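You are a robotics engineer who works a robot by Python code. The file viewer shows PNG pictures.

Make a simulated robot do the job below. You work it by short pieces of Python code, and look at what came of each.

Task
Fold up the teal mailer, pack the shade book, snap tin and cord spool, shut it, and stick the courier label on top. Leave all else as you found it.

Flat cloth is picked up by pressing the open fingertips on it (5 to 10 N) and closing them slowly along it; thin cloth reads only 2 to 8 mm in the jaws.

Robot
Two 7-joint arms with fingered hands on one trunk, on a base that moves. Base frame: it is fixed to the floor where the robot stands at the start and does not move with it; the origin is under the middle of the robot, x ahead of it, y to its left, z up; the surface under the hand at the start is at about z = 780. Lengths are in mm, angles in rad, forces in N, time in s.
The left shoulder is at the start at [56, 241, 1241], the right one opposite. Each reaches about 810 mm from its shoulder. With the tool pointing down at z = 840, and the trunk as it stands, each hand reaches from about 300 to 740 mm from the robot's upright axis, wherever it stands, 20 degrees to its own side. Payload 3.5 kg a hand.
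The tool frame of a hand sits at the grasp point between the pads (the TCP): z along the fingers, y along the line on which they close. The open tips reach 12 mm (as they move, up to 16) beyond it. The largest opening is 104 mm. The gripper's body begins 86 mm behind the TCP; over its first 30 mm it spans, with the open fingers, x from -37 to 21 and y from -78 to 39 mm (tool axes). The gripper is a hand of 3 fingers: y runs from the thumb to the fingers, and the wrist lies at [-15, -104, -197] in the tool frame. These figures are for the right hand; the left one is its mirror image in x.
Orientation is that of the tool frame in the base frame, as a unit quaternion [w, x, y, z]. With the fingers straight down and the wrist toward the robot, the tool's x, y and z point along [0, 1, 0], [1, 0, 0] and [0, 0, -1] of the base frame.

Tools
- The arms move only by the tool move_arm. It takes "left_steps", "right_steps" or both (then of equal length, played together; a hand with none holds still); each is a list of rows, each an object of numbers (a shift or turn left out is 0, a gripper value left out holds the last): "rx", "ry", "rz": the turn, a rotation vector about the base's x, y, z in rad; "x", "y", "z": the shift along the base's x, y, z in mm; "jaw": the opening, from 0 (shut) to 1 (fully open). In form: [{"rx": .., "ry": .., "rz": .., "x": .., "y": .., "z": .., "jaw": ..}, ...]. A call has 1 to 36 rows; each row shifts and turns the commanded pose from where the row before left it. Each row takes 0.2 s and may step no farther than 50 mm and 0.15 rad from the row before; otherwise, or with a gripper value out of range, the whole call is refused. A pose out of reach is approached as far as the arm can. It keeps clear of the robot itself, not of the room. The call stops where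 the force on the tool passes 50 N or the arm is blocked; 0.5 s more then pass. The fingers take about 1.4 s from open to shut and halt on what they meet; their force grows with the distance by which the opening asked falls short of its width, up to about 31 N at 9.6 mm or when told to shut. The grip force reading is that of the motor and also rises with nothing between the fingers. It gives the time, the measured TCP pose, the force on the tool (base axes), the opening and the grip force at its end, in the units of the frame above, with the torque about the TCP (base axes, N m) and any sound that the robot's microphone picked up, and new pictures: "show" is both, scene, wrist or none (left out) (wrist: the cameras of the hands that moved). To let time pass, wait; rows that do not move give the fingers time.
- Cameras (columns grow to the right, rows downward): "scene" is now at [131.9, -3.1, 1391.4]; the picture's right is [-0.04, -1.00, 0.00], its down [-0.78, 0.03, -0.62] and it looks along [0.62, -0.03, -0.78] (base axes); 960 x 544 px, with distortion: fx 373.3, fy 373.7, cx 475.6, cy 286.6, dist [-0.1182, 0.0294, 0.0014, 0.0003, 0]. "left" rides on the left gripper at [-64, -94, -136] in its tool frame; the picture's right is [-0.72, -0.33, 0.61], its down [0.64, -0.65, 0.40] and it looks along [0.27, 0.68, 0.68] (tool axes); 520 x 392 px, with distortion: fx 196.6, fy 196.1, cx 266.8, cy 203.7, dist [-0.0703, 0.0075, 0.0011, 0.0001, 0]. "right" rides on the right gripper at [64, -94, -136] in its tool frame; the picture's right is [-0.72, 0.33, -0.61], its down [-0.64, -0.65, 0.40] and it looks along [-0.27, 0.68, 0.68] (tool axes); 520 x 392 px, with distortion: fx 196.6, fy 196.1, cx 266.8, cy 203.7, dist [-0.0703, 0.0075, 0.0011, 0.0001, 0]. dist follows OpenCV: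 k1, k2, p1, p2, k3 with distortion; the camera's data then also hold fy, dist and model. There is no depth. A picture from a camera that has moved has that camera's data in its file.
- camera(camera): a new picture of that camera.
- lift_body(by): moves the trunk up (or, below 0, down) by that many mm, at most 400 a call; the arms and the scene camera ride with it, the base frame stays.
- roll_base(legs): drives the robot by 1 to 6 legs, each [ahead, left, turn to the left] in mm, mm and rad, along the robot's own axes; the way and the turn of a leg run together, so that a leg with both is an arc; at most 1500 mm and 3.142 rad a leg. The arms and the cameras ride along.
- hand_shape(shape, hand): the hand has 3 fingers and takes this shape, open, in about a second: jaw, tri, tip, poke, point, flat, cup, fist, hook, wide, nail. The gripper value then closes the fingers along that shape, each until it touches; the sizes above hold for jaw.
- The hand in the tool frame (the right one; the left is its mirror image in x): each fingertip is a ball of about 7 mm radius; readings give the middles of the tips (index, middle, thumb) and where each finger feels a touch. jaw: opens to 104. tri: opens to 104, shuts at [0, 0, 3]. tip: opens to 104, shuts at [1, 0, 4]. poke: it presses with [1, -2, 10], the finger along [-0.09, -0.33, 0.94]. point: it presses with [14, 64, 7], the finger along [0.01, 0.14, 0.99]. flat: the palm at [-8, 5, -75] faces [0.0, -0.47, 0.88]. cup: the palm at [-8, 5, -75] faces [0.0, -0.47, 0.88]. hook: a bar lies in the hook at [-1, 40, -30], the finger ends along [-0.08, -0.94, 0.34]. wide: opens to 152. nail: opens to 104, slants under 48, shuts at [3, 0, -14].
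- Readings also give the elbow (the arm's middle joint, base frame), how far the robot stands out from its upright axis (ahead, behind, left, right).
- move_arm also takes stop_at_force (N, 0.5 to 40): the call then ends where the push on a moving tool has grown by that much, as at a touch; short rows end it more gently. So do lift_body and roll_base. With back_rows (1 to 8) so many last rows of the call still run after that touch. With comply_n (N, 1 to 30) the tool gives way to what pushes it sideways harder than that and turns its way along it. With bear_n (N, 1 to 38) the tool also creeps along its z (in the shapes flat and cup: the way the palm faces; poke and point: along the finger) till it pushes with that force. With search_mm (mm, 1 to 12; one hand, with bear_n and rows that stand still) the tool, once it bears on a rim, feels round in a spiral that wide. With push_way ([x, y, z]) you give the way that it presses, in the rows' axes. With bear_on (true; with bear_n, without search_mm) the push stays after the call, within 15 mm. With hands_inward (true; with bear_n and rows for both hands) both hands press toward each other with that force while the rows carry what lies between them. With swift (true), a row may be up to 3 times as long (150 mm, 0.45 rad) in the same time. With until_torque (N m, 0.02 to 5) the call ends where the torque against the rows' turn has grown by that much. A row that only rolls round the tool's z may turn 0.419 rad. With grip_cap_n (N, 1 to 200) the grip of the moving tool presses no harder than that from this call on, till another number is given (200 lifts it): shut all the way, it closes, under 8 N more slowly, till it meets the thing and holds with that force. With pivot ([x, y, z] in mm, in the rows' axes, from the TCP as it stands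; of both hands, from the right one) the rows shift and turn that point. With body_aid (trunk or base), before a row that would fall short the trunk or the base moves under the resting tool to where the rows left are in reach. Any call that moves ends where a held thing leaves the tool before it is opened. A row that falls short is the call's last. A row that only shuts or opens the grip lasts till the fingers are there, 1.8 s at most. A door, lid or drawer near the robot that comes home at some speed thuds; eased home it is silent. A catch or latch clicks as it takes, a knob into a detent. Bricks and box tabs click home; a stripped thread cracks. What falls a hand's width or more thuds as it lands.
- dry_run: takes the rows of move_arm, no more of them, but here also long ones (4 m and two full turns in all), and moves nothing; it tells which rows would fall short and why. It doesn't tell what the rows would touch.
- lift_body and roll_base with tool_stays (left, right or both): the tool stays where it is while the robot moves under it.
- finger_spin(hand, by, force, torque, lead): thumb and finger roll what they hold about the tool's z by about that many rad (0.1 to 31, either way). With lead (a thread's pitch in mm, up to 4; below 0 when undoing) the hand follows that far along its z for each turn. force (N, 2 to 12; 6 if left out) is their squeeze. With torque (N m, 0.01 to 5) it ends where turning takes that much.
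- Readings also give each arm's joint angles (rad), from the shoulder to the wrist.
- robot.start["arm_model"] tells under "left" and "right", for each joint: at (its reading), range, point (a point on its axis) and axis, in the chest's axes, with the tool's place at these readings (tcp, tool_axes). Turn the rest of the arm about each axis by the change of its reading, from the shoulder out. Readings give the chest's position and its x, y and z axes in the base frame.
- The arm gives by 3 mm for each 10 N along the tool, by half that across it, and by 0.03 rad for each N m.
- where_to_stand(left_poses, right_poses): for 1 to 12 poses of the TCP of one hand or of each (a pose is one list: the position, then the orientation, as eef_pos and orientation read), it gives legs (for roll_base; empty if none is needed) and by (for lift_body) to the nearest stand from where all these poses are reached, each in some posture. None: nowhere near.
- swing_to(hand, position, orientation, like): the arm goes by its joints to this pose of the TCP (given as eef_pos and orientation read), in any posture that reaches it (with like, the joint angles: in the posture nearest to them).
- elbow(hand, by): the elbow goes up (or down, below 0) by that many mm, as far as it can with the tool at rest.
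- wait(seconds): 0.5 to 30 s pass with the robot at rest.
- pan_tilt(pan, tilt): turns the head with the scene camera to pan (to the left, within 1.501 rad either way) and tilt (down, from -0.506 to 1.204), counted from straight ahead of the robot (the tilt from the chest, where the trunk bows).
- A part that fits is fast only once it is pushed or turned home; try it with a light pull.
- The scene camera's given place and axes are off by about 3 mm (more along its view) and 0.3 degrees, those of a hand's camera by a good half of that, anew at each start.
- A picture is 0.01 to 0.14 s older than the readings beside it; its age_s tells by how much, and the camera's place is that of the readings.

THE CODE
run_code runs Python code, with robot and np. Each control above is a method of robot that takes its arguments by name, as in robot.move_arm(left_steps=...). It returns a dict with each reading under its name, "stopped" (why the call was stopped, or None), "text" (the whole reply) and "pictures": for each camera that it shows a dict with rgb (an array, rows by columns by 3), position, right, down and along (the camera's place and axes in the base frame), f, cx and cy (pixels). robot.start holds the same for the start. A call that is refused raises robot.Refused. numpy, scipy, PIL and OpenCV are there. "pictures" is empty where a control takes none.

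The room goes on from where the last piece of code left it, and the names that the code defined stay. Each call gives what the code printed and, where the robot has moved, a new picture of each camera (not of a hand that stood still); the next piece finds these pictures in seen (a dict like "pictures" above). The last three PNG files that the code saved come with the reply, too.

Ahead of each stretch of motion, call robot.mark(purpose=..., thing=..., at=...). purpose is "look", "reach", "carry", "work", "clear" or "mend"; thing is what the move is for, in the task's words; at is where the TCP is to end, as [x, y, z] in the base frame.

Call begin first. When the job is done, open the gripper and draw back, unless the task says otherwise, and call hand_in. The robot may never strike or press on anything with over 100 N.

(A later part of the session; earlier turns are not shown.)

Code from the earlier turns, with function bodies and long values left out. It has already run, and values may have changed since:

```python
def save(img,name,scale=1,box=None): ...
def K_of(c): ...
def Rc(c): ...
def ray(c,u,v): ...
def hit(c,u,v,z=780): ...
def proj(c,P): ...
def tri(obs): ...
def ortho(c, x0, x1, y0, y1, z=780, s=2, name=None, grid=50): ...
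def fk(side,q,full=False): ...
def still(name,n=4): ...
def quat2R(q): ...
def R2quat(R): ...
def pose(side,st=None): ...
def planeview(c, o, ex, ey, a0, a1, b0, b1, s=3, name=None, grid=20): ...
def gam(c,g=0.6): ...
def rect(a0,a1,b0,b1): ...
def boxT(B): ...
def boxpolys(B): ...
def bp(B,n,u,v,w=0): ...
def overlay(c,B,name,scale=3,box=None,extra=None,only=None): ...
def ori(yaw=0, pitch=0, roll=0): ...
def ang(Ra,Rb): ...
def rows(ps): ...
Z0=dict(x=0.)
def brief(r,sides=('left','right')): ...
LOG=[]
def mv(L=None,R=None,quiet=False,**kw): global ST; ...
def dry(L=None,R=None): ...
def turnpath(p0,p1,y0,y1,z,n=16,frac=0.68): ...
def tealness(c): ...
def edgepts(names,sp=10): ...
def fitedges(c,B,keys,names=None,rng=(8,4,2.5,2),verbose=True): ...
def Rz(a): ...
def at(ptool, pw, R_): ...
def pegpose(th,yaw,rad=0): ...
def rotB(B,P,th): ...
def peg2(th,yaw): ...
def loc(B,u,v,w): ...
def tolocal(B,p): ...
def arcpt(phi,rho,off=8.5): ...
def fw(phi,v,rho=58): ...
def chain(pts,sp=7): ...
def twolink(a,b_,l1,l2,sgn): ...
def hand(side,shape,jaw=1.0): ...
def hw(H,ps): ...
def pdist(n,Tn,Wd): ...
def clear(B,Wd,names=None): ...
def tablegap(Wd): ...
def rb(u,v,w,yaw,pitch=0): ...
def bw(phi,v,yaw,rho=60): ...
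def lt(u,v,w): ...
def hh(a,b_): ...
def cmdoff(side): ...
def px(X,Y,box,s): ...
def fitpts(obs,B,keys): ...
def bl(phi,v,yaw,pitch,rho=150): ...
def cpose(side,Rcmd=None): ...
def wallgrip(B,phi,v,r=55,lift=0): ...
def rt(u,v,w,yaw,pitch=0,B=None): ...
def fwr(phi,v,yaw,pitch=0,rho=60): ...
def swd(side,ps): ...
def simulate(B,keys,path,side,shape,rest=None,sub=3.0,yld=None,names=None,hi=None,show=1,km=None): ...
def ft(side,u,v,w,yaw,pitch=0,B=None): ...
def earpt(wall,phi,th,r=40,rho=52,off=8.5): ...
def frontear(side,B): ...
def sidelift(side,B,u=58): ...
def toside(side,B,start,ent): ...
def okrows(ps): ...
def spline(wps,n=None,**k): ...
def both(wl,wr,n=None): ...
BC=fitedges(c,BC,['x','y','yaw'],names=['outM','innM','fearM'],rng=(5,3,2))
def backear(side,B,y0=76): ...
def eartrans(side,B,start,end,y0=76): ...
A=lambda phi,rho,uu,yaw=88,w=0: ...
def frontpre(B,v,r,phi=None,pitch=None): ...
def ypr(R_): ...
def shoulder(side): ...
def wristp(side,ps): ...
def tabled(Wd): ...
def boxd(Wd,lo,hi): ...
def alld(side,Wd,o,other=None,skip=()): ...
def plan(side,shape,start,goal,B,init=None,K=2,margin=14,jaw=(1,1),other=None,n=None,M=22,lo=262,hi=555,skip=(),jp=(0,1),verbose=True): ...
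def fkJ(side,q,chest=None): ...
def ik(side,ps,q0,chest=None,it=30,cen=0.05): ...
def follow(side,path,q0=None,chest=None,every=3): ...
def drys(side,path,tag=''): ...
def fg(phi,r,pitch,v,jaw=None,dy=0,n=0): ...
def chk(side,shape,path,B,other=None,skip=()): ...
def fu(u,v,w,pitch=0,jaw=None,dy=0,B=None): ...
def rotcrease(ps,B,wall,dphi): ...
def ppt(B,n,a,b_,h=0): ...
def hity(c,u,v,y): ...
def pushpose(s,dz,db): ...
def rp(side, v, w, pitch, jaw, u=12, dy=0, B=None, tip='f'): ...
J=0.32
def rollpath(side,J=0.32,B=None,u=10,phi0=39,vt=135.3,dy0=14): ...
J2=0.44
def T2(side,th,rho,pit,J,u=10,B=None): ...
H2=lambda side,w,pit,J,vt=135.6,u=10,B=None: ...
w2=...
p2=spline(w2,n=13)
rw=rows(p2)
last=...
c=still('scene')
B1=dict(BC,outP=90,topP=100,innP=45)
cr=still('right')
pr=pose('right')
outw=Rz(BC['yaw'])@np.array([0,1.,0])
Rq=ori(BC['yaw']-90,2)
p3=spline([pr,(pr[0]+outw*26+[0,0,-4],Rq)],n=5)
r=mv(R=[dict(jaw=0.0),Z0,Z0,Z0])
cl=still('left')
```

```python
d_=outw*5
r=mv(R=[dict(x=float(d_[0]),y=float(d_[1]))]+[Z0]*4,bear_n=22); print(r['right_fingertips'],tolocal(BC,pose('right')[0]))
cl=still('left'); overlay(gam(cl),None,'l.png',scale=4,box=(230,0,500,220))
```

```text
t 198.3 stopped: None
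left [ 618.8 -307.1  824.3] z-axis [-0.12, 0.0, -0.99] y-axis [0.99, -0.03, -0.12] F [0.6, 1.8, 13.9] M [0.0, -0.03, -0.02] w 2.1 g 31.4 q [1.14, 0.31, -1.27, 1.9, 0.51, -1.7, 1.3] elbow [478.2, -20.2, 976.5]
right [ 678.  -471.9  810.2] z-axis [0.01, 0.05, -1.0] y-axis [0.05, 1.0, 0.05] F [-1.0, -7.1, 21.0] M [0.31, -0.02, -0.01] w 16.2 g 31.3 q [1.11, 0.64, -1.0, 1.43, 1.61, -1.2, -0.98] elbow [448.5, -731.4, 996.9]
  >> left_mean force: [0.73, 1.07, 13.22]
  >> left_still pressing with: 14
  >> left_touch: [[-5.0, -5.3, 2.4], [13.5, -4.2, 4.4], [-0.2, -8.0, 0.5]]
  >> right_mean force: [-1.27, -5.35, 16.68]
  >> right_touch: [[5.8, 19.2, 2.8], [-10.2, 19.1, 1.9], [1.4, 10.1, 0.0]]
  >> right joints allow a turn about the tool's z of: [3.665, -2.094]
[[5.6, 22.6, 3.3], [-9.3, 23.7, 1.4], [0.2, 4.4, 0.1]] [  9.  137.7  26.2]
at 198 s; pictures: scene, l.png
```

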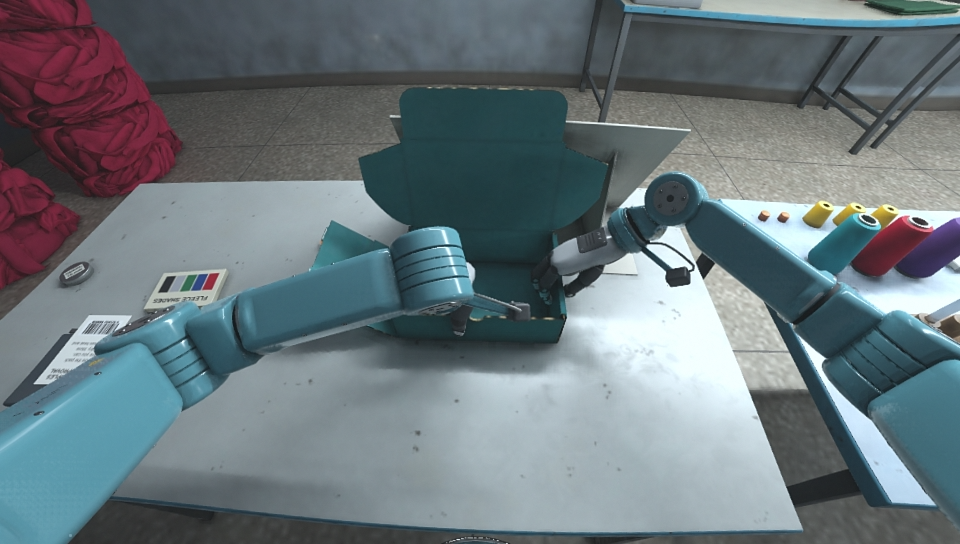

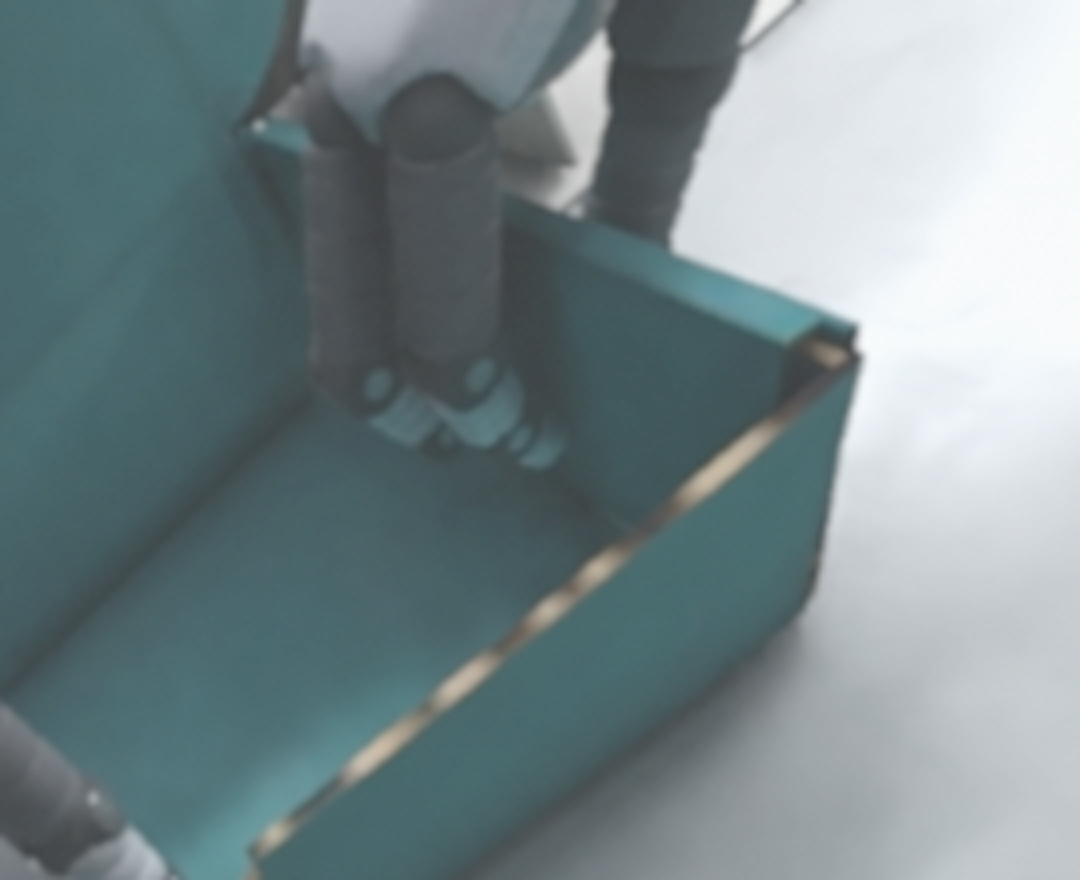

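```python
print(LOG[-1][-700:])
d_=outw*3
r=mv(R=[dict(x=float(d_[0]),y=float(d_[1]))]*4+[Z0]*2,bear_n=22); print(r['right_fingertips'],tolocal(BC,pose('right')[0]))
cl=still('left'); overlay(gam(cl),None,'l.png',scale=4,box=(230,0,500,220))
```

```text
right_moment: [0.31, -0.02, -0.01]
right_width: 16.2
right_finger_force: 31.3
right_shape: jaw
right_fingertips: [[5.6, 22.6, 3.3], [-9.3, 23.7, 1.4], [0.2, 4.4, 0.1]]
right_touch: [[5.8, 19.2, 2.8], [-10.2, 19.1, 1.9], [1.4, 10.1, 0.0]]
right_joint angles: [1.114, 0.639, -1.004, 1.433, 1.607, -1.201, -0.977]
right_elbow: [448.5, -731.4, 996.9]
right joints allow a turn about the tool's z of: [3.665, -2.094]
trunk travel left (down, up): [-237.0, 517.0]
robot x, y, heading: [146.7, -331.0, -0.004]
stands out: [590.0, 240.0, 368.0, 478.0]
chest position: [209.0, -331.0, 1143.3]
chest axes: [[0.9835, 0.0012, -0.181], [-0.0012, 1.0, 0.0002], [0.181, 0.0, 0.9835]]
head pan, tilt: [0.002, 0.901]
t 200.0 stopped: None
left [ 618.7 -307.1  824.3] z-axis [-0.11, 0.0, -0.99] y-axis [0.99, -0.03, -0.11] F [0.7, 0.2, 13.7] M [-0.01, -0.01, -0.01] w 2.1 g 31.1 q [1.14, 0.31, -1.27, 1.9, 0.51, -1.7, 1.3] elbow [478.9, -25.4, 976.3]
right [ 678.2 -476.2  809.9] z-axis [0.02, 0.06, -1.0] y-axis [0.05, 1.0, 0.06] F [0.9, 8.2, 21.2] M [0.51, -0.06, -0.02] w 17.6 g 30.7 q [1.1, 0.65, -0.99, 1.43, 1.63, -1.2, -1.01] elbow [442.6, -733.5, 993.8]
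  >> left_mean force: [0.39, -0.91, 12.58]
  >> left_still pressing with: 14
  >> left_touch: [[-5.3, -5.3, 2.4], [13.8, -4.5, 4.1], [-0.2, -7.3, 0.6]]
  >> right_mean force: [1.51, 8.71, 20.04]
  >> right_touch: [[6.3, 23.4, 3.4], [-10.1, 23.1, 2.0], [1.5, 13.4, -0.3]]
  >> right joints allow a turn about the tool's z of: [2.443, -2.094]
  >> heard: click, click
[[6.1, 27.1, 2.7], [-10.6, 27.0, 3.4], [1.6, 8.7, -1.0]] [  8.6 142.   25.9]
at 200 s; pictures: scene, right, l.png
```

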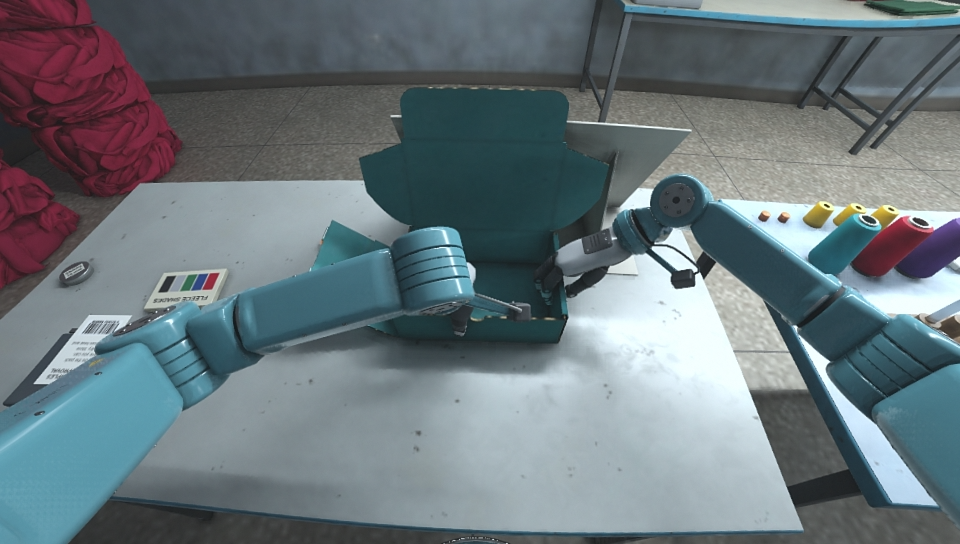

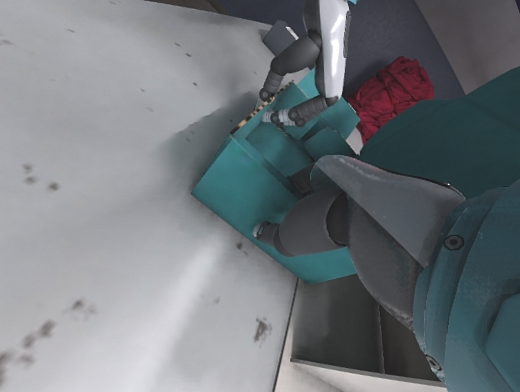

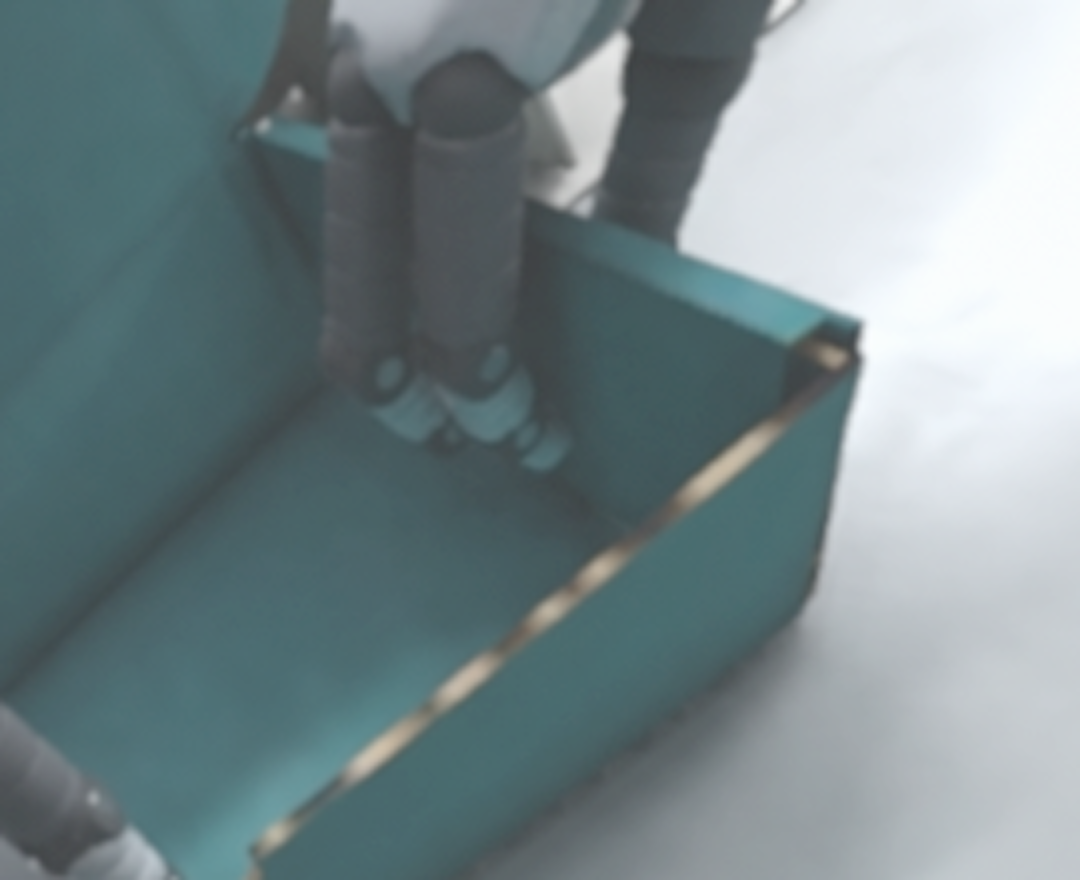

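```python
BC.update(outP=90,topP=90,innP=90,bearP=90,fearP=90,back=88,front=88.5,y=-333.5)
c=still('scene'); B1=fitedges(c,dict(BC,tilt=[0,0.8,0]),['x','y','yaw','back','lid','outM'],names=['lid','tuck','dustP','dustM','front','base','innM','outP'])
cR=cpose('right',ori(BC['yaw']-90,2)); cL=cpose('left',ori(BC['yaw']-180+1.2,-7)); print(tolocal(BC,cR[0]),tolocal(BC,cL[0]),ypr(pose('left')[1]),ypr(pose('right')[1]))
Rb=ori(BC['yaw']-90,0)
R_=lambda u,v,w,j=0.6,pit=0:(loc(BC,u,v,w),ori(BC['yaw']-90,pit),j)
pathR=[(cR[0],cR[1],0.0),R_(9,137,27,0.6,2)]+spline([R_(9,137,27,0.6,2),R_(9,126,62),R_(8,108,100),R_(6,72,102),R_(4,48,66),R_(4,46,17)],n=11)[1:]
chk('right','jaw',pathR,BC)
def rollpath2(side,B,J=0.44,u=10,phi0=41,dy0=14):
    W_=lambda phi,rho,pit,dy,off=8.5: rp(side,125.5+arcpt(phi,rho,off)[0],arcpt(phi,rho,off)[1],pit,J,u,dy,B)
    ent=[W_(phi0,178,44,dy0,28),W_(phi0,150,45,dy0,21)]
    up=[ent[-1],W_(phi0+7,143,45,dy0*.8,12),W_(62,139,42,dy0*.5),W_(78,136,38,dy0*.2),T2(side,0,52,34,J,u,B),T2(side,22,47,29,J,u,B),T2(side,45,43,22,J,u,B)]
    ov=[up[-1],T2(side,60,42,19,J,u,B),T2(side,75,40.5,15,J,u,B),T2(side,92,38.5,13,J,u,B),H2(side,60,9,J,138,u,B),H2(side,44,6,J,144,u,B),H2(side,31,3,J,156,u,B),H2(side,27,2,J,167,u,B)]
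    return ent,up,ov
entL,upL,ovL=rollpath2('left',BC)
pl=pose('left'); outL=(pl[0]+[-2,0,56],pl[1],0.3)
RW=hw(hand('right','jaw',0.6),pathR[-1])
trL=plan('left','jaw',outL,entL[0],BC,jaw=(0.3,0.44),other=RW,init=[(loc(BC,120,-150,150),ori(-30,0)),(loc(BC,70,-300,130),ori(-65,30))])
fullL=spline([entL[0]]+upL,n=15)+spline(ovL,n=14)[1:]
chk('left','jaw',fullL,BC,other=RW,skip=('outM','topM','innM'))
drys('left',spline([pl,outL],n=2)+trL[1:]+fullL[1:]); follow('left',spline([pl,outL],n=2)+trL[1:]+fullL[1:],every=6)
```

```text
fit {'x': 690.4, 'y': -333.6, 'yaw': 177.5, 'back': 83.6, 'lid': 3.8, 'outM': 40.4} n 52 of 127 med 0.25
[ 10.8 150.5  11.3] [ 77.8 -21.5  33.3] [-1.8 -6.6 -0.2] [87.   3.7 -0.9]
outP:-11/479 innP:-4/476 innP:5/473 innP:21/469 outP:23/465 outP:21/463 outP:13/466 innP:14/470 innP:16/475 innP:23/482 innP:18/486 innP:12/492 base:5/495
15 rows front:19/369 front:25/345 front:28/320 front:33/298 front:39/281 front:47/273 innM:50/276 innM:33/291 innM:18/315 innM:15/347 innM:20/382 innM:16/419 innM:14/456 innM:15/490 innM:18/522 innM:21/551
obst:47/551 table:44/550 table:37/547 table:41/543 table:53/538 table:64/533 table:73/528 fearM:73/524 fearM:66/520 fearM:62/516 fearM:60/513 fearM:54/508 fearM:46/503 fearM:41/499 fearM:36/495 fearM:34/494 fearM:31/493 fearM:26/492 fearM:22/491 fearM:20/490 fearM:15/489 fearM:8/490 fearM:5/491 fearM:3/493 fearM:4/494 fearM:8/495 fearM:12/497 fearM:18/498 fearM:13/499 fearM:9/499
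 every row is in reach
0 [1.15, 0.32, -1.29, 1.91, 0.52, -1.7, 1.31] err 0 elbow [478. -20. 980.]
6 [1.29, 0.86, -1.26, 2.33, 0.67, -1.36, 1.08] err 0 elbow [ 429.  122. 1050.]
12 [1.05, 1.39, -1.17, 1.91, 2.44, -0.45, -1.22] err 0 elbow [ 299.  204. 1097.]
18 [0.93, 0.79, -0.69, 0.87, 2.45, -1.47, -1.75] err 0 elbow [399. 114. 990.]
24 [0.94, 0.69, -0.58, 1.11, 2.21, -1.44, -1.5] err 0 elbow [415.  91. 980.]
30 [1.08, 0.59, -0.72, 1.29, 1.94, -1.37, -1.23] err 0 elbow [448.  63. 993.]
36 [1.13, 0.55, -0.83, 1.34, 1.79, -1.34, -1.11] err 0 elbow [ 460.   53. 1001.]
42 [1.16, 0.51, -0.94, 1.31, 1.65, -1.31, -1.08] err 0 elbow [ 467.   40. 1000.]
46 [1.16, 0.54, -0.99, 1.29, 1.62, -1.31, -1.1] err 0 elbow [ 464.   46. 1002.]
at 200 s; pictures: scene
```

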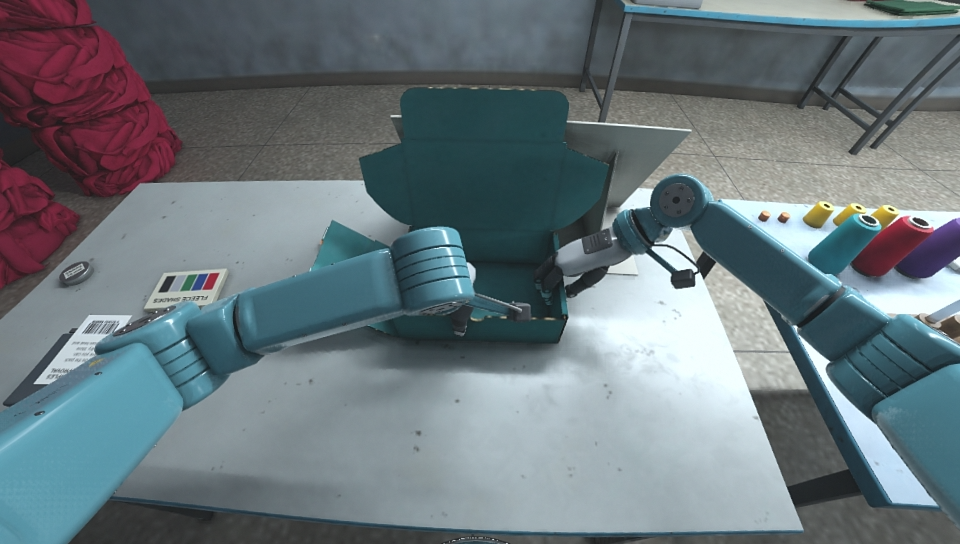

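```python
BC.update(x=693,y=-333.6,yaw=177.4,outM=40.5)
pl,pr=pose('left'),pose('right')
r1=(loc(BC,9.5,139,26),cR[1],None); l1=(pl[0]+[0,0,1.5],cL[1],None)
pathR=[(cR[0],cR[1],None),r1,(r1[0],r1[1],0.58)]+[(p[0],p[1],None) for p in spline([r1[:2],R_(9,126,50)[:2],R_(8,112,96)[:2],R_(6,74,104)[:2],R_(4,48,66)[:2],R_(4,46,17)[:2]],n=16)[1:]]
entL,upL,ovL=rollpath2('left',BC)
pathL=[(cL[0],cL[1],None),l1,(l1[0],l1[1],0.3),(l1[0]+[0,0,14],l1[1],None),(l1[0]+[-1,0,38],l1[1],None)]+[(p[0],p[1],p[2]) for p in trL[1:-1]]+[entL[0]]
print(len(pathR),len(pathL),okrows(pathR),okrows(pathL))
n=min(len(pathR),len(pathL))
print([hh(hw(hand('left','jaw',0.35),pathL[i]),hw(hand('right','jaw',0.58),pathR[min(i,len(pathR)-1)])) for i in range(len(pathL))])
chk('right','jaw',[(p[0],p[1],0.58) for p in pathR[3:]],BC)
def jawsteps(rw,j0,minstep=0.035):
    # keep only jaw commands that change the opening by a clear step
    out=[];last=j0; js=[q.get('jaw') for q in rw]; fin=[j for j in js if j is not None]
    for i,q in enumerate(rw):
        q=dict(q); j=q.pop('jaw',None)
        if j is not None and abs(j-last)>=minstep:
            if abs(fin[-1]-j)<minstep: j=fin[-1]
            q['jaw']=j; last=j
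        out.append(q)
    return out
Lr=jawsteps(rows(pathL),0); print([round(q.get('jaw',-1),2) for q in Lr])
robot.mark(purpose='reach',thing='teal mailer left side wall',at=[float(x) for x in entL[0][0]])
r=mv(L=Lr,R=rows(pathR))
robot.mark(purpose='work',thing='teal mailer floor',at=[float(x) for x in loc(BC,4,46,12)])
r=mv(R=[Z0]*3,bear_n=22,bear_on=True)
c=still('scene'); B1=fitedges(c,dict(BC,tilt=[0,0.8,0]),['x','y','yaw','back','lid','outM'],names=['lid','tuck','dustP','dustM','front','base','innM','outM'])
overlay(gam(c),B1,'s.png',scale=3,box=(280,120,680,400))
cr=still('right'); overlay(gam(cr),B1,'r.png',scale=2)
```

```text
19 20 True True
[93, 82, 82, 79, 76, 95, 112, 131, 150, 164, 174, 186, 199, 212, 223, 234, 243, 250, 253, 255]
innP:1/474 innP:15/471 outP:22/469 outP:21/466 outP:20/464 outP:19/464 outP:14/465 topP:14/468 innP:16/470 innP:17/474 innP:21/479 innP:25/482 innP:20/485 innP:14/489 base:13/492 base:5/495
[-1, 0.3, -1, -1, -1, -1, -1, -1, 0.34, -1, -1, -1, 0.39, -1, -1, -1, 0.44, -1, -1]
t 206.1 stopped: None
left [688.3 -32.1 861.2] z-axis [0.15, -0.68, -0.72] y-axis [0.14, -0.71, 0.69] F [1.0, -0.3, -0.6] M [-0.03, -0.01, 0.01] w 44.7 g 0.1 q [0.92, 0.84, -0.7, 0.92, 2.48, -1.46, -1.74] elbow [390.7, 125.4, 994.9]
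right [ 687.2 -380.   799.6] z-axis [0.01, 0.0, -1.0] y-axis [0.04, 1.0, 0.0] F [0.2, 0.5, -0.1] M [-0.01, -0.01, -0.01] w 60.4 g 0.1 q [1.18, 0.4, -1.1, 1.33, 1.47, -1.17, -0.83] elbow [484.2, -661.9, 994.9]
  >> left joints allow a turn about the tool's z of: [0.524, -1.222]
  >> right joints allow a turn about the tool's z of: [3.491, -0.873]
t 207.2 stopped: None
left [686.7 -31.6 861.6] z-axis [0.14, -0.68, -0.72] y-axis [0.14, -0.71, 0.69] F [0.7, 0.0, -0.3] M [0.01, 0.03, 0.01] w 44.7 g 0.1 q [0.92, 0.84, -0.7, 0.91, 2.48, -1.46, -1.74] elbow [390.7, 125.4, 994.9]
right [ 687.  -377.7  794.9] z-axis [0.01, 0.0, -1.0] y-axis [0.04, 1.0, 0.0] F [-0.2, -1.2, 17.6] M [-0.28, -0.02, -0.02] w 60.5 g 0.1 q [1.18, 0.39, -1.1, 1.31, 1.46, -1.16, -0.84] elbow [483.3, -662.6, 992.0]
  >> left_mean force: [-0.35, 0.1, -0.32]
  >> right_mean force: [-1.15, -0.32, 10.11]
  >> right_still pressing with: 22
  >> right_touch: [[9.8, 39.7, 12.3], [-10.8, 34.5, 10.5], [3.2, -44.3, 11.3]]
  >> right joints allow a turn about the tool's z of: [2.793, -0.873]
fit {'x': 690.2, 'y': -330.5, 'yaw': 177.6, 'back': 82.3, 'lid': 5.4, 'outM': 40.6} n 66 of 127 med 0.25
at 207 s; pictures: scene, right, left, s.png, r.png
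```

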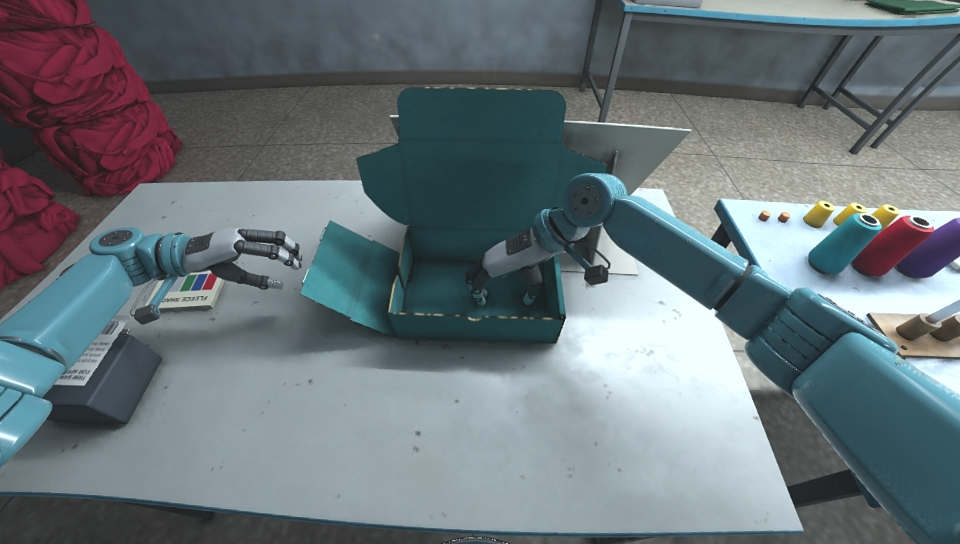

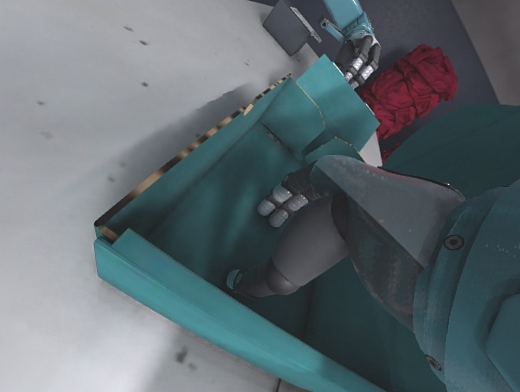

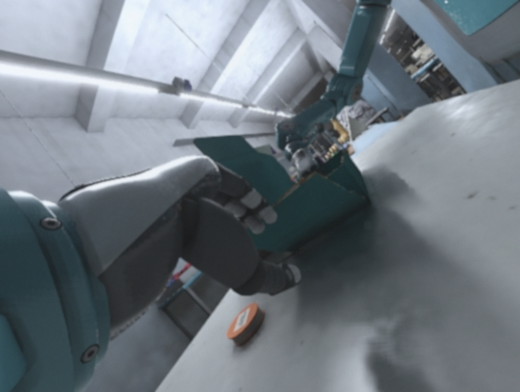

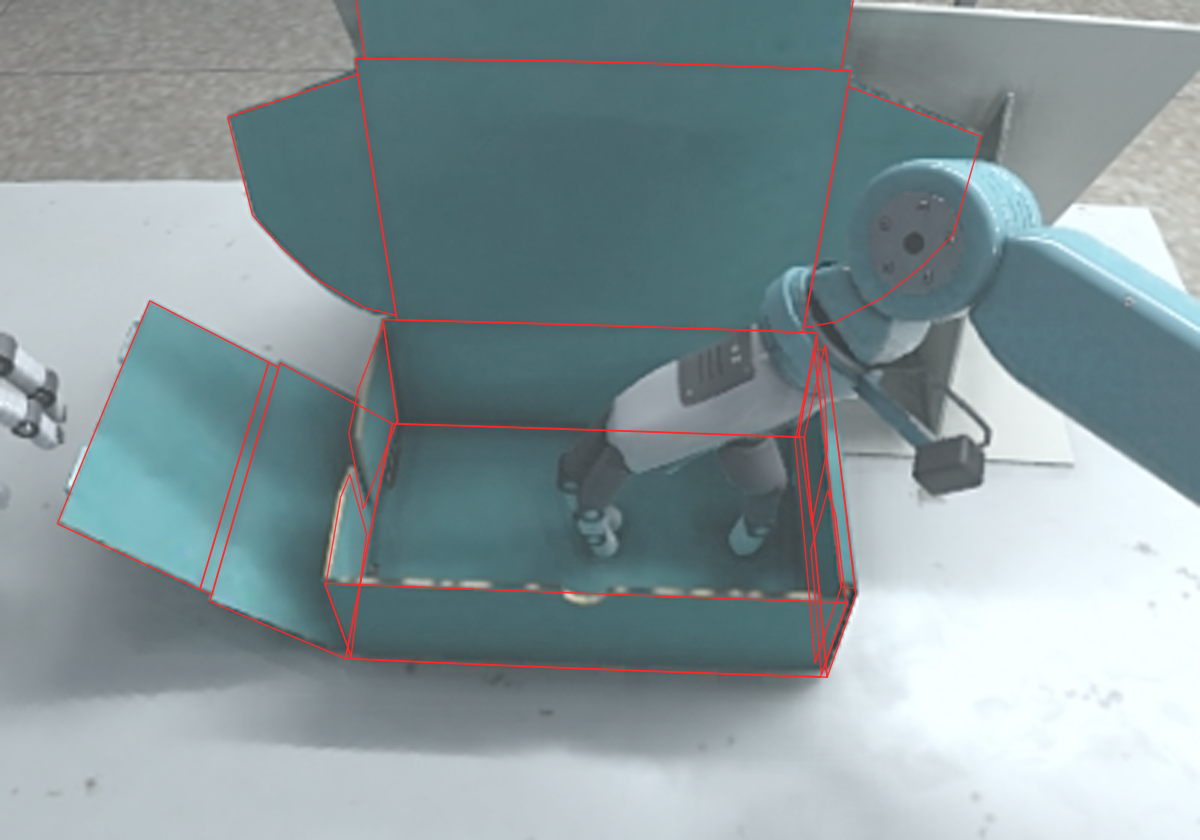

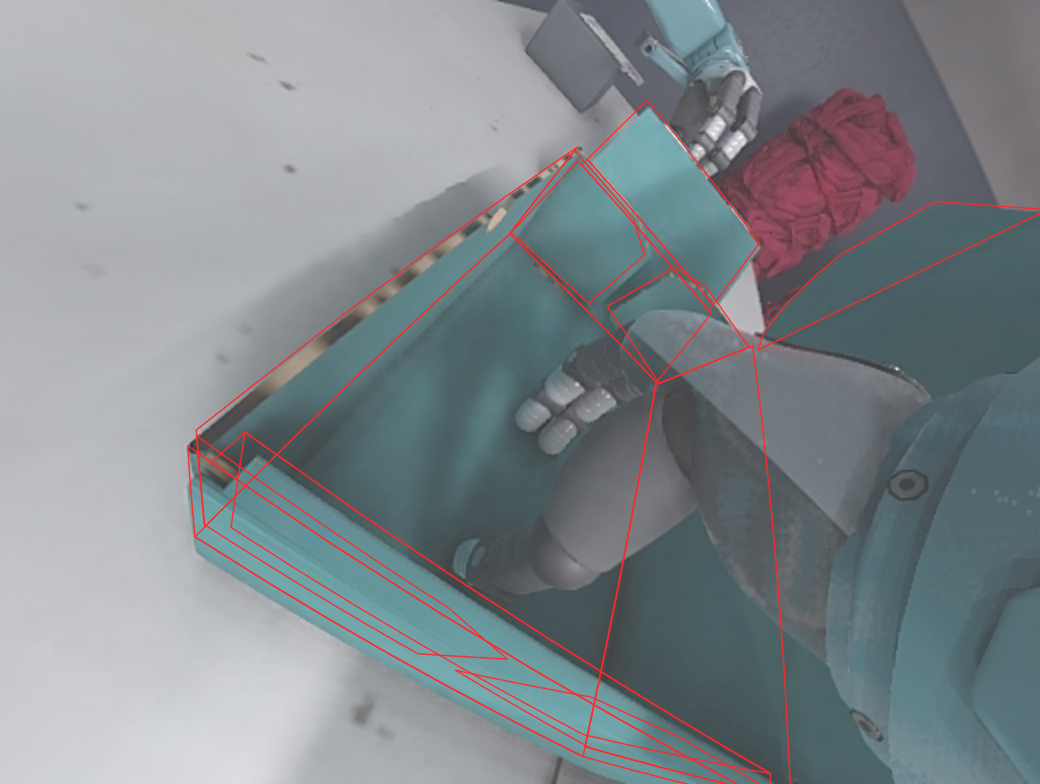

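```python
BC.update(x=692.5,y=-331.5,yaw=177.6,back=86,lid=1.5,front=87.5)
entL,upL,ovL=rollpath2('left',BC)
pl=pose('left')
fullL=spline([(pl[0],pl[1],0.44)]+upL+ovL[1:-2],n=26)
for p in fullL[-13:]:
    h=7+52*0.44; print(np.round(tolocal(BC,p[0]+p[1]@[2.5,h,3.7])),np.round(tolocal(BC,p[0]+p[1]@[0,-h,2.5])))
robot.mark(purpose='work',thing='teal mailer left side wall',at=[float(x) for x in fullL[-1][0]])
nj=lambda rw:[{k:v for k,v in q.items() if k!='jaw'} for q in rw]
r=mv(L=nj(rows(fullL))); print(r['left_fingertips'])
c=still('scene'); B1=dict(BC,outM=90,topM=100,innM=45,bearM=90,fearM=90)
overlay(gam(c),B1,'s.png',scale=3,box=(280,120,680,400))
cr=still('right'); overlay(gam(cr),None,'r.png',scale=4,box=(180,30,420,230))
```

```text
[  10. -121.  134.] [  12. -173.  104.]
[  10. -113.  131.] [  12. -166.  103.]
[  10. -107.  128.] [  12. -161.  102.]
[  10. -103.  125.] [  13. -157.  101.]
[ 10. -98. 121.] [  13. -153.   99.]
[ 10. -91. 115.] [  12. -147.   95.]
[ 10. -86. 108.] [  13. -143.   91.]
[ 10. -83. 103.] [  13. -141.   88.]
[ 10. -80.  91.] [  13. -139.   78.]
[  9. -79.  80.] [  12. -138.   69.]
[  8. -79.  69.] [  10. -138.   61.]
[  7. -82.  56.] [  10. -141.   50.]
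[  8. -84.  49.] [  10. -144.   44.]
t 212.8 stopped: None
left [ 687.1 -217.6  834.7] z-axis [-0.0, -0.11, -0.99] y-axis [-0.05, -0.99, 0.11] F [0.4, -1.0, 3.2] M [-0.11, -0.03, 0.0] w 46.0 g 0.1 q [1.27, 0.59, -1.17, 1.33, 1.81, -1.18, -1.09] elbow [473.1, 54.6, 1029.1]
right [ 687.5 -377.4  794.8] z-axis [0.01, 0.01, -1.0] y-axis [0.04, 1.0, 0.01] F [-1.0, -1.4, 22.2] M [-0.08, 0.07, 0.0] w 58.7 g 0.6 q [1.18, 0.39, -1.09, 1.3, 1.46, -1.16, -0.85] elbow [484.9, -661.1, 991.8]
  >> left_touch: [[-7.0, 26.4, 7.9], [14.5, 28.5, 10.0], -]
  >> right_still pressing with: 22
  >> right_touch: [[10.2, 38.6, 12.5], [-12.3, 34.3, 11.0], [4.4, -43.7, 11.9]]
  >> left joints allow a turn about the tool's z of: [1.222, -3.84]
[[-6.1, 29.6, 3.8], [12.5, 30.8, 4.0], [-0.6, -31.2, 2.6]]
at 213 s; pictures: scene, left, s.png, r.png
```

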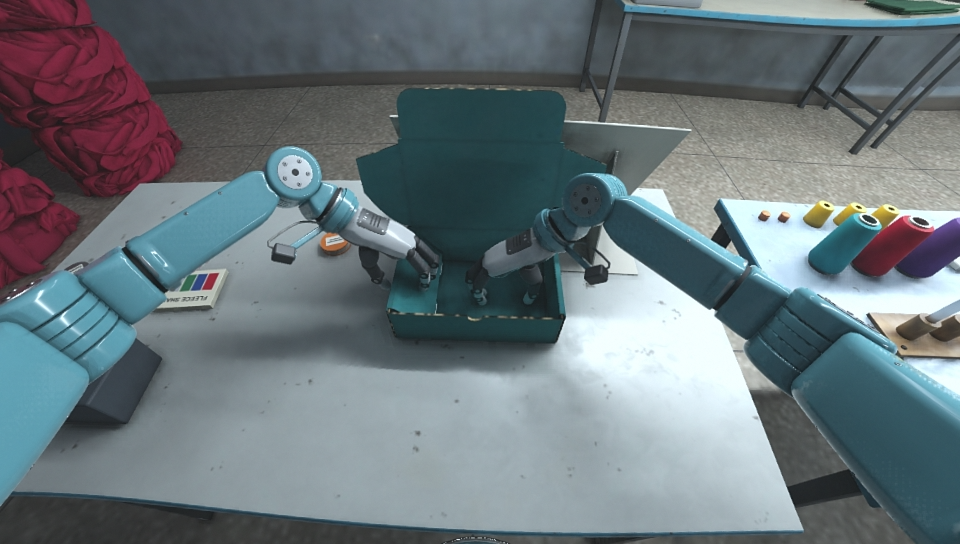

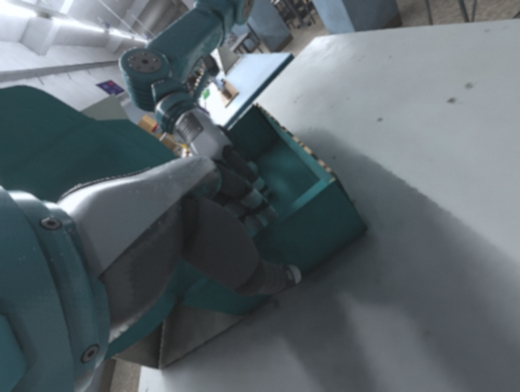

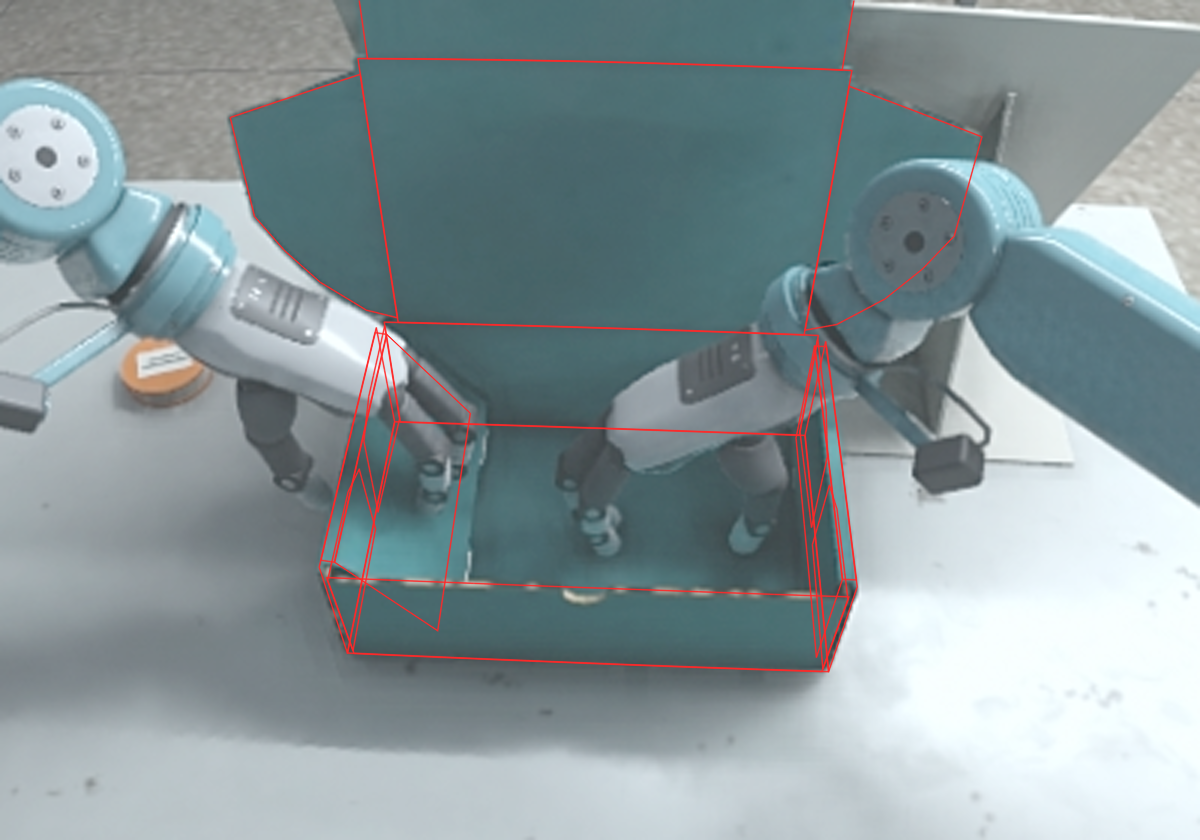

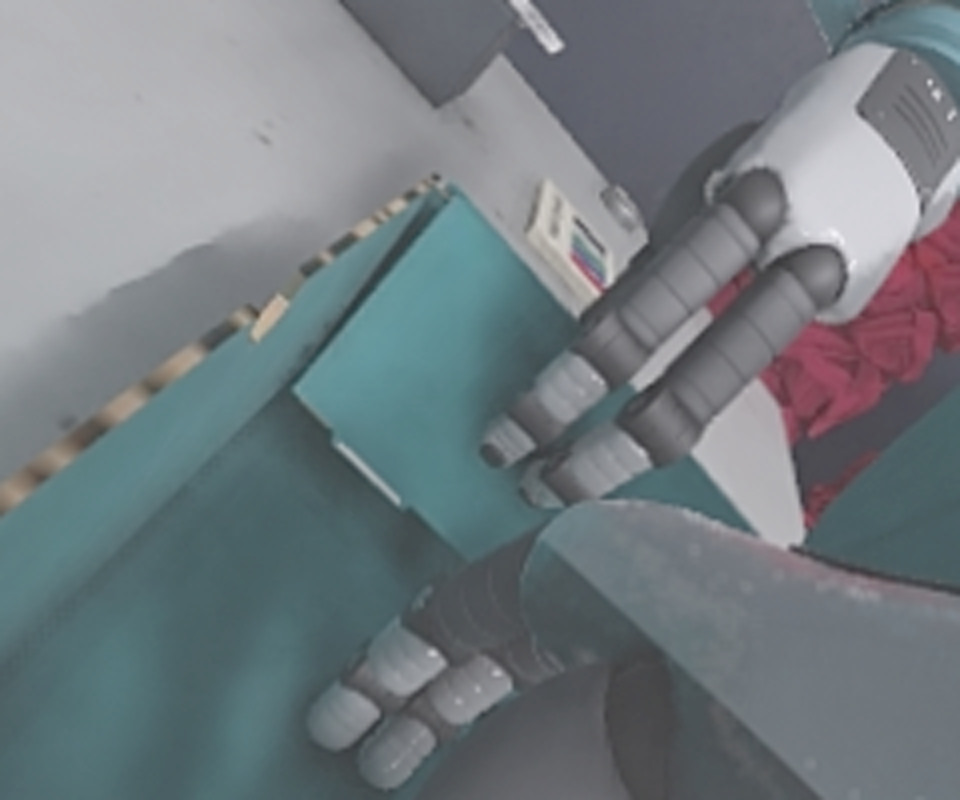

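```python
pl=pose('left'); outwL=Rz(BC['yaw'])@np.array([0,-1.,0])
p3=spline([pl,H2('left',33,3.5,0.44,153)[:2],H2('left',28,2,0.44,165)[:2]],n=6)
robot.mark(purpose='work',thing='teal mailer left inner wall',at=[float(x) for x in p3[-1][0]])
r=mv(L=nj(rows(p3)),stop_at_force=8); print(r['left_fingertips'],tolocal(BC,pose('left')[0]))
if not r['stopped']:
    d_=outwL*4
    r=mv(L=[dict(jaw=0.0),Z0,dict(x=float(d_[0]),y=float(d_[1])),Z0]); print(r['left_fingertips'],tolocal(BC,pose('left')[0]))
cr=still('right'); overlay(gam(cr),None,'r.png',scale=4,box=(180,30,420,230))
```

```text
t 214.6 stopped: None
left [ 688.1 -198.9  818.4] z-axis [-0.0, -0.04, -1.0] y-axis [-0.05, -1.0, 0.04] F [-1.4, -6.6, 6.0] M [-0.21, 0.02, -0.05] w 48.6 g 0.1 q [1.27, 0.6, -1.19, 1.31, 1.76, -1.2, -1.1] elbow [473.2, 57.3, 1024.0]
right [ 687.4 -377.6  794.8] z-axis [0.01, 0.01, -1.0] y-axis [0.04, 1.0, 0.01] F [-1.1, -0.7, 21.4] M [-0.04, 0.06, -0.02] w 59.2 g 0.4 q [1.18, 0.39, -1.1, 1.3, 1.46, -1.16, -0.85] elbow [484.9, -661.1, 991.8]
  >> left_touch: [[-5.6, 28.8, 6.2], [11.3, 27.6, 6.3], -]
  >> right_still pressing with: 22
  >> right_touch: [[10.3, 37.8, 11.8], [-11.7, 35.9, 10.6], [4.4, -43.7, 10.6]]
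  >> left joints allow a turn about the tool's z of: [1.222, -3.84]
[[-5.9, 33.1, 4.0], [11.7, 33.2, 4.7], [-0.6, -31.2, 2.6]] [   9.9 -132.3   34.4]
t 219.0 stopped: None
left [ 689.1 -191.4  814.9] z-axis [-0.0, -0.03, -1.0] y-axis [-0.04, -1.0, 0.03] F [-2.6, -2.4, 0.8] M [-0.09, 0.02, -0.02] w 17.4 g 31.0 q [1.27, 0.6, -1.19, 1.3, 1.77, -1.2, -1.11] elbow [464.9, 58.5, 1024.0]
right [ 687.5 -377.9  796.2] z-axis [0.01, 0.01, -1.0] y-axis [0.04, 1.0, 0.01] F [-0.4, -0.6, 22.3] M [-0.07, 0.07, -0.02] w 58.7 g 0.6 q [1.18, 0.39, -1.09, 1.3, 1.46, -1.16, -0.85] elbow [484.9, -661.1, 991.8]
  >> left_touch: [[-4.9, 23.2, 2.9], [10.5, 22.3, 3.6], [-0.8, 13.4, -0.5]]
  >> right_still pressing with: 22
  >> right_touch: [[9.9, 38.6, 12.0], [-12.1, 35.1, 10.7], [4.1, -44.1, 10.1]]
  >> left joints allow a turn about the tool's z of: [1.047, -3.84]
[[-4.6, 25.8, 3.6], [11.3, 26.9, 2.6], [-1.1, 9.1, -0.8]] [   9.3 -139.8   30.9]
at 219 s; pictures: scene, left, r.png
```

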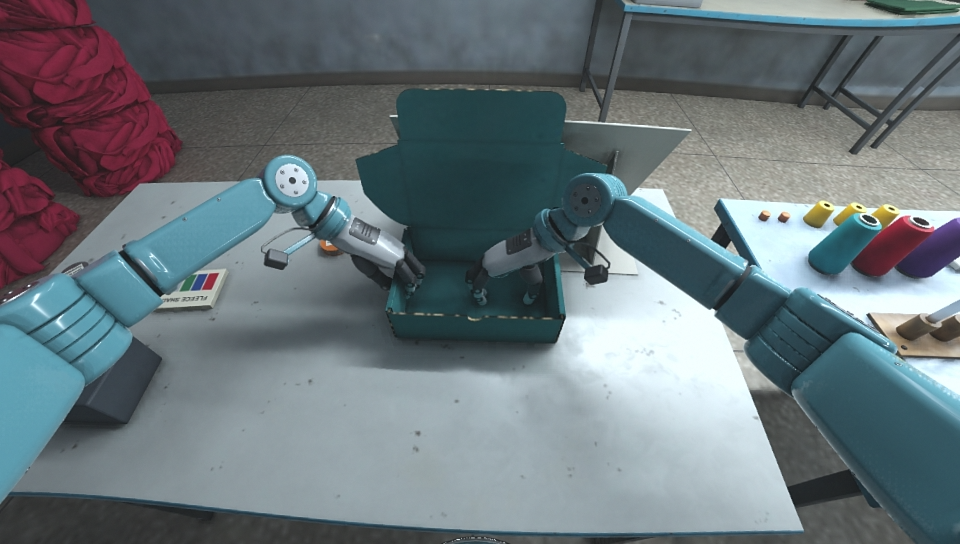

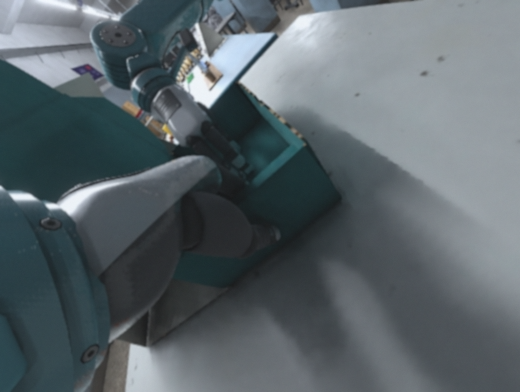

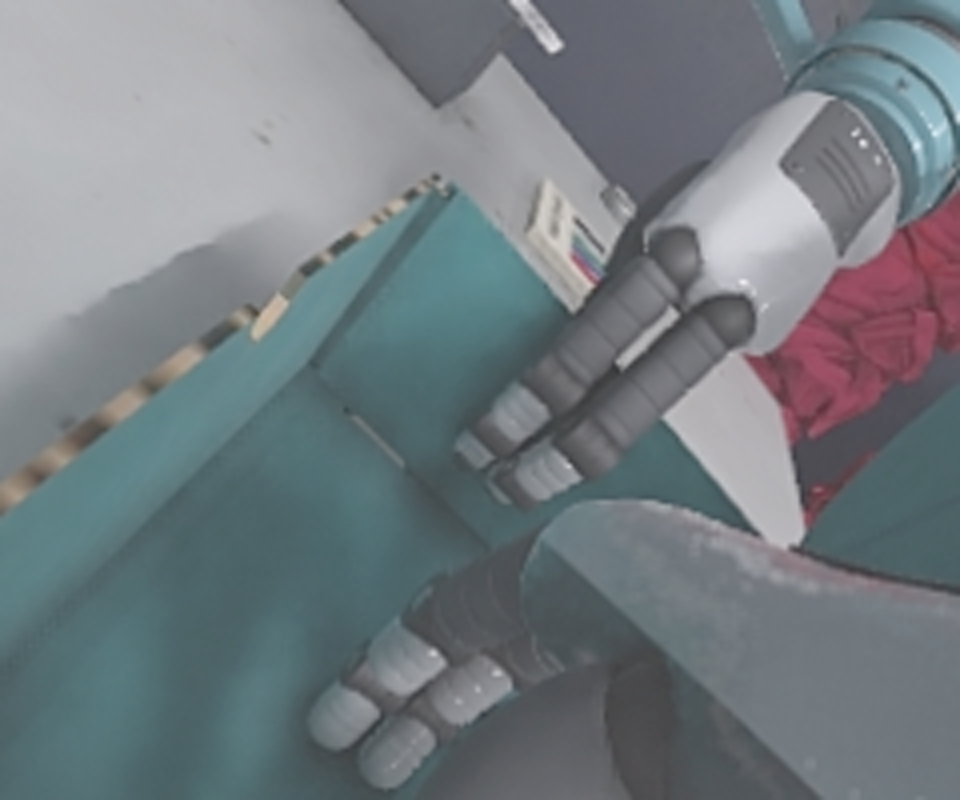

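```python
d_=outwL*2.5
r=mv(L=[dict(x=float(d_[0]),y=float(d_[1]))]*2+[Z0]*4,bear_n=22); print(r['left_fingertips'],tolocal(BC,pose('left')[0]))
cr=still('right'); overlay(gam(cr),None,'r.png',scale=4,box=(180,30,420,230))
```

```text
t 220.4 stopped: None
left [ 689.9 -190.6  811.5] z-axis [-0.0, -0.05, -1.0] y-axis [-0.05, -1.0, 0.05] F [-5.5, -0.8, 22.0] M [-0.53, 0.07, -0.18] w 18.8 g 30.4 q [1.25, 0.6, -1.18, 1.28, 1.78, -1.2, -1.15] elbow [464.5, 58.6, 1020.5]
right [ 687.1 -378.2  796.2] z-axis [0.01, 0.01, -1.0] y-axis [0.04, 1.0, 0.01] F [0.8, -0.1, 21.9] M [-0.15, 0.1, -0.09] w 59.1 g 0.3 q [1.17, 0.39, -1.09, 1.3, 1.46, -1.16, -0.85] elbow [484.9, -661.1, 991.8]
  >> left_mean force: [-4.8, -2.2, 19.82]
  >> left_touch: [[-5.9, 24.0, 2.4], [10.5, 23.8, 1.7], [-1.6, 14.6, -0.7]]
  >> right_mean force: [0.97, -0.44, 21.51]
  >> right_still pressing with: 22
  >> right_touch: [[9.9, 37.6, 12.5], [-10.0, 36.3, 11.3], [3.7, -44.7, 10.6]]
  >> left joints allow a turn about the tool's z of: [1.047, -4.189]
[[-6.1, 27.4, 3.1], [11.0, 27.9, 2.7], [-1.2, 11.4, -1.9]] [   8.5 -140.7   27.5]
at 220 s; pictures: scene, r.png
```

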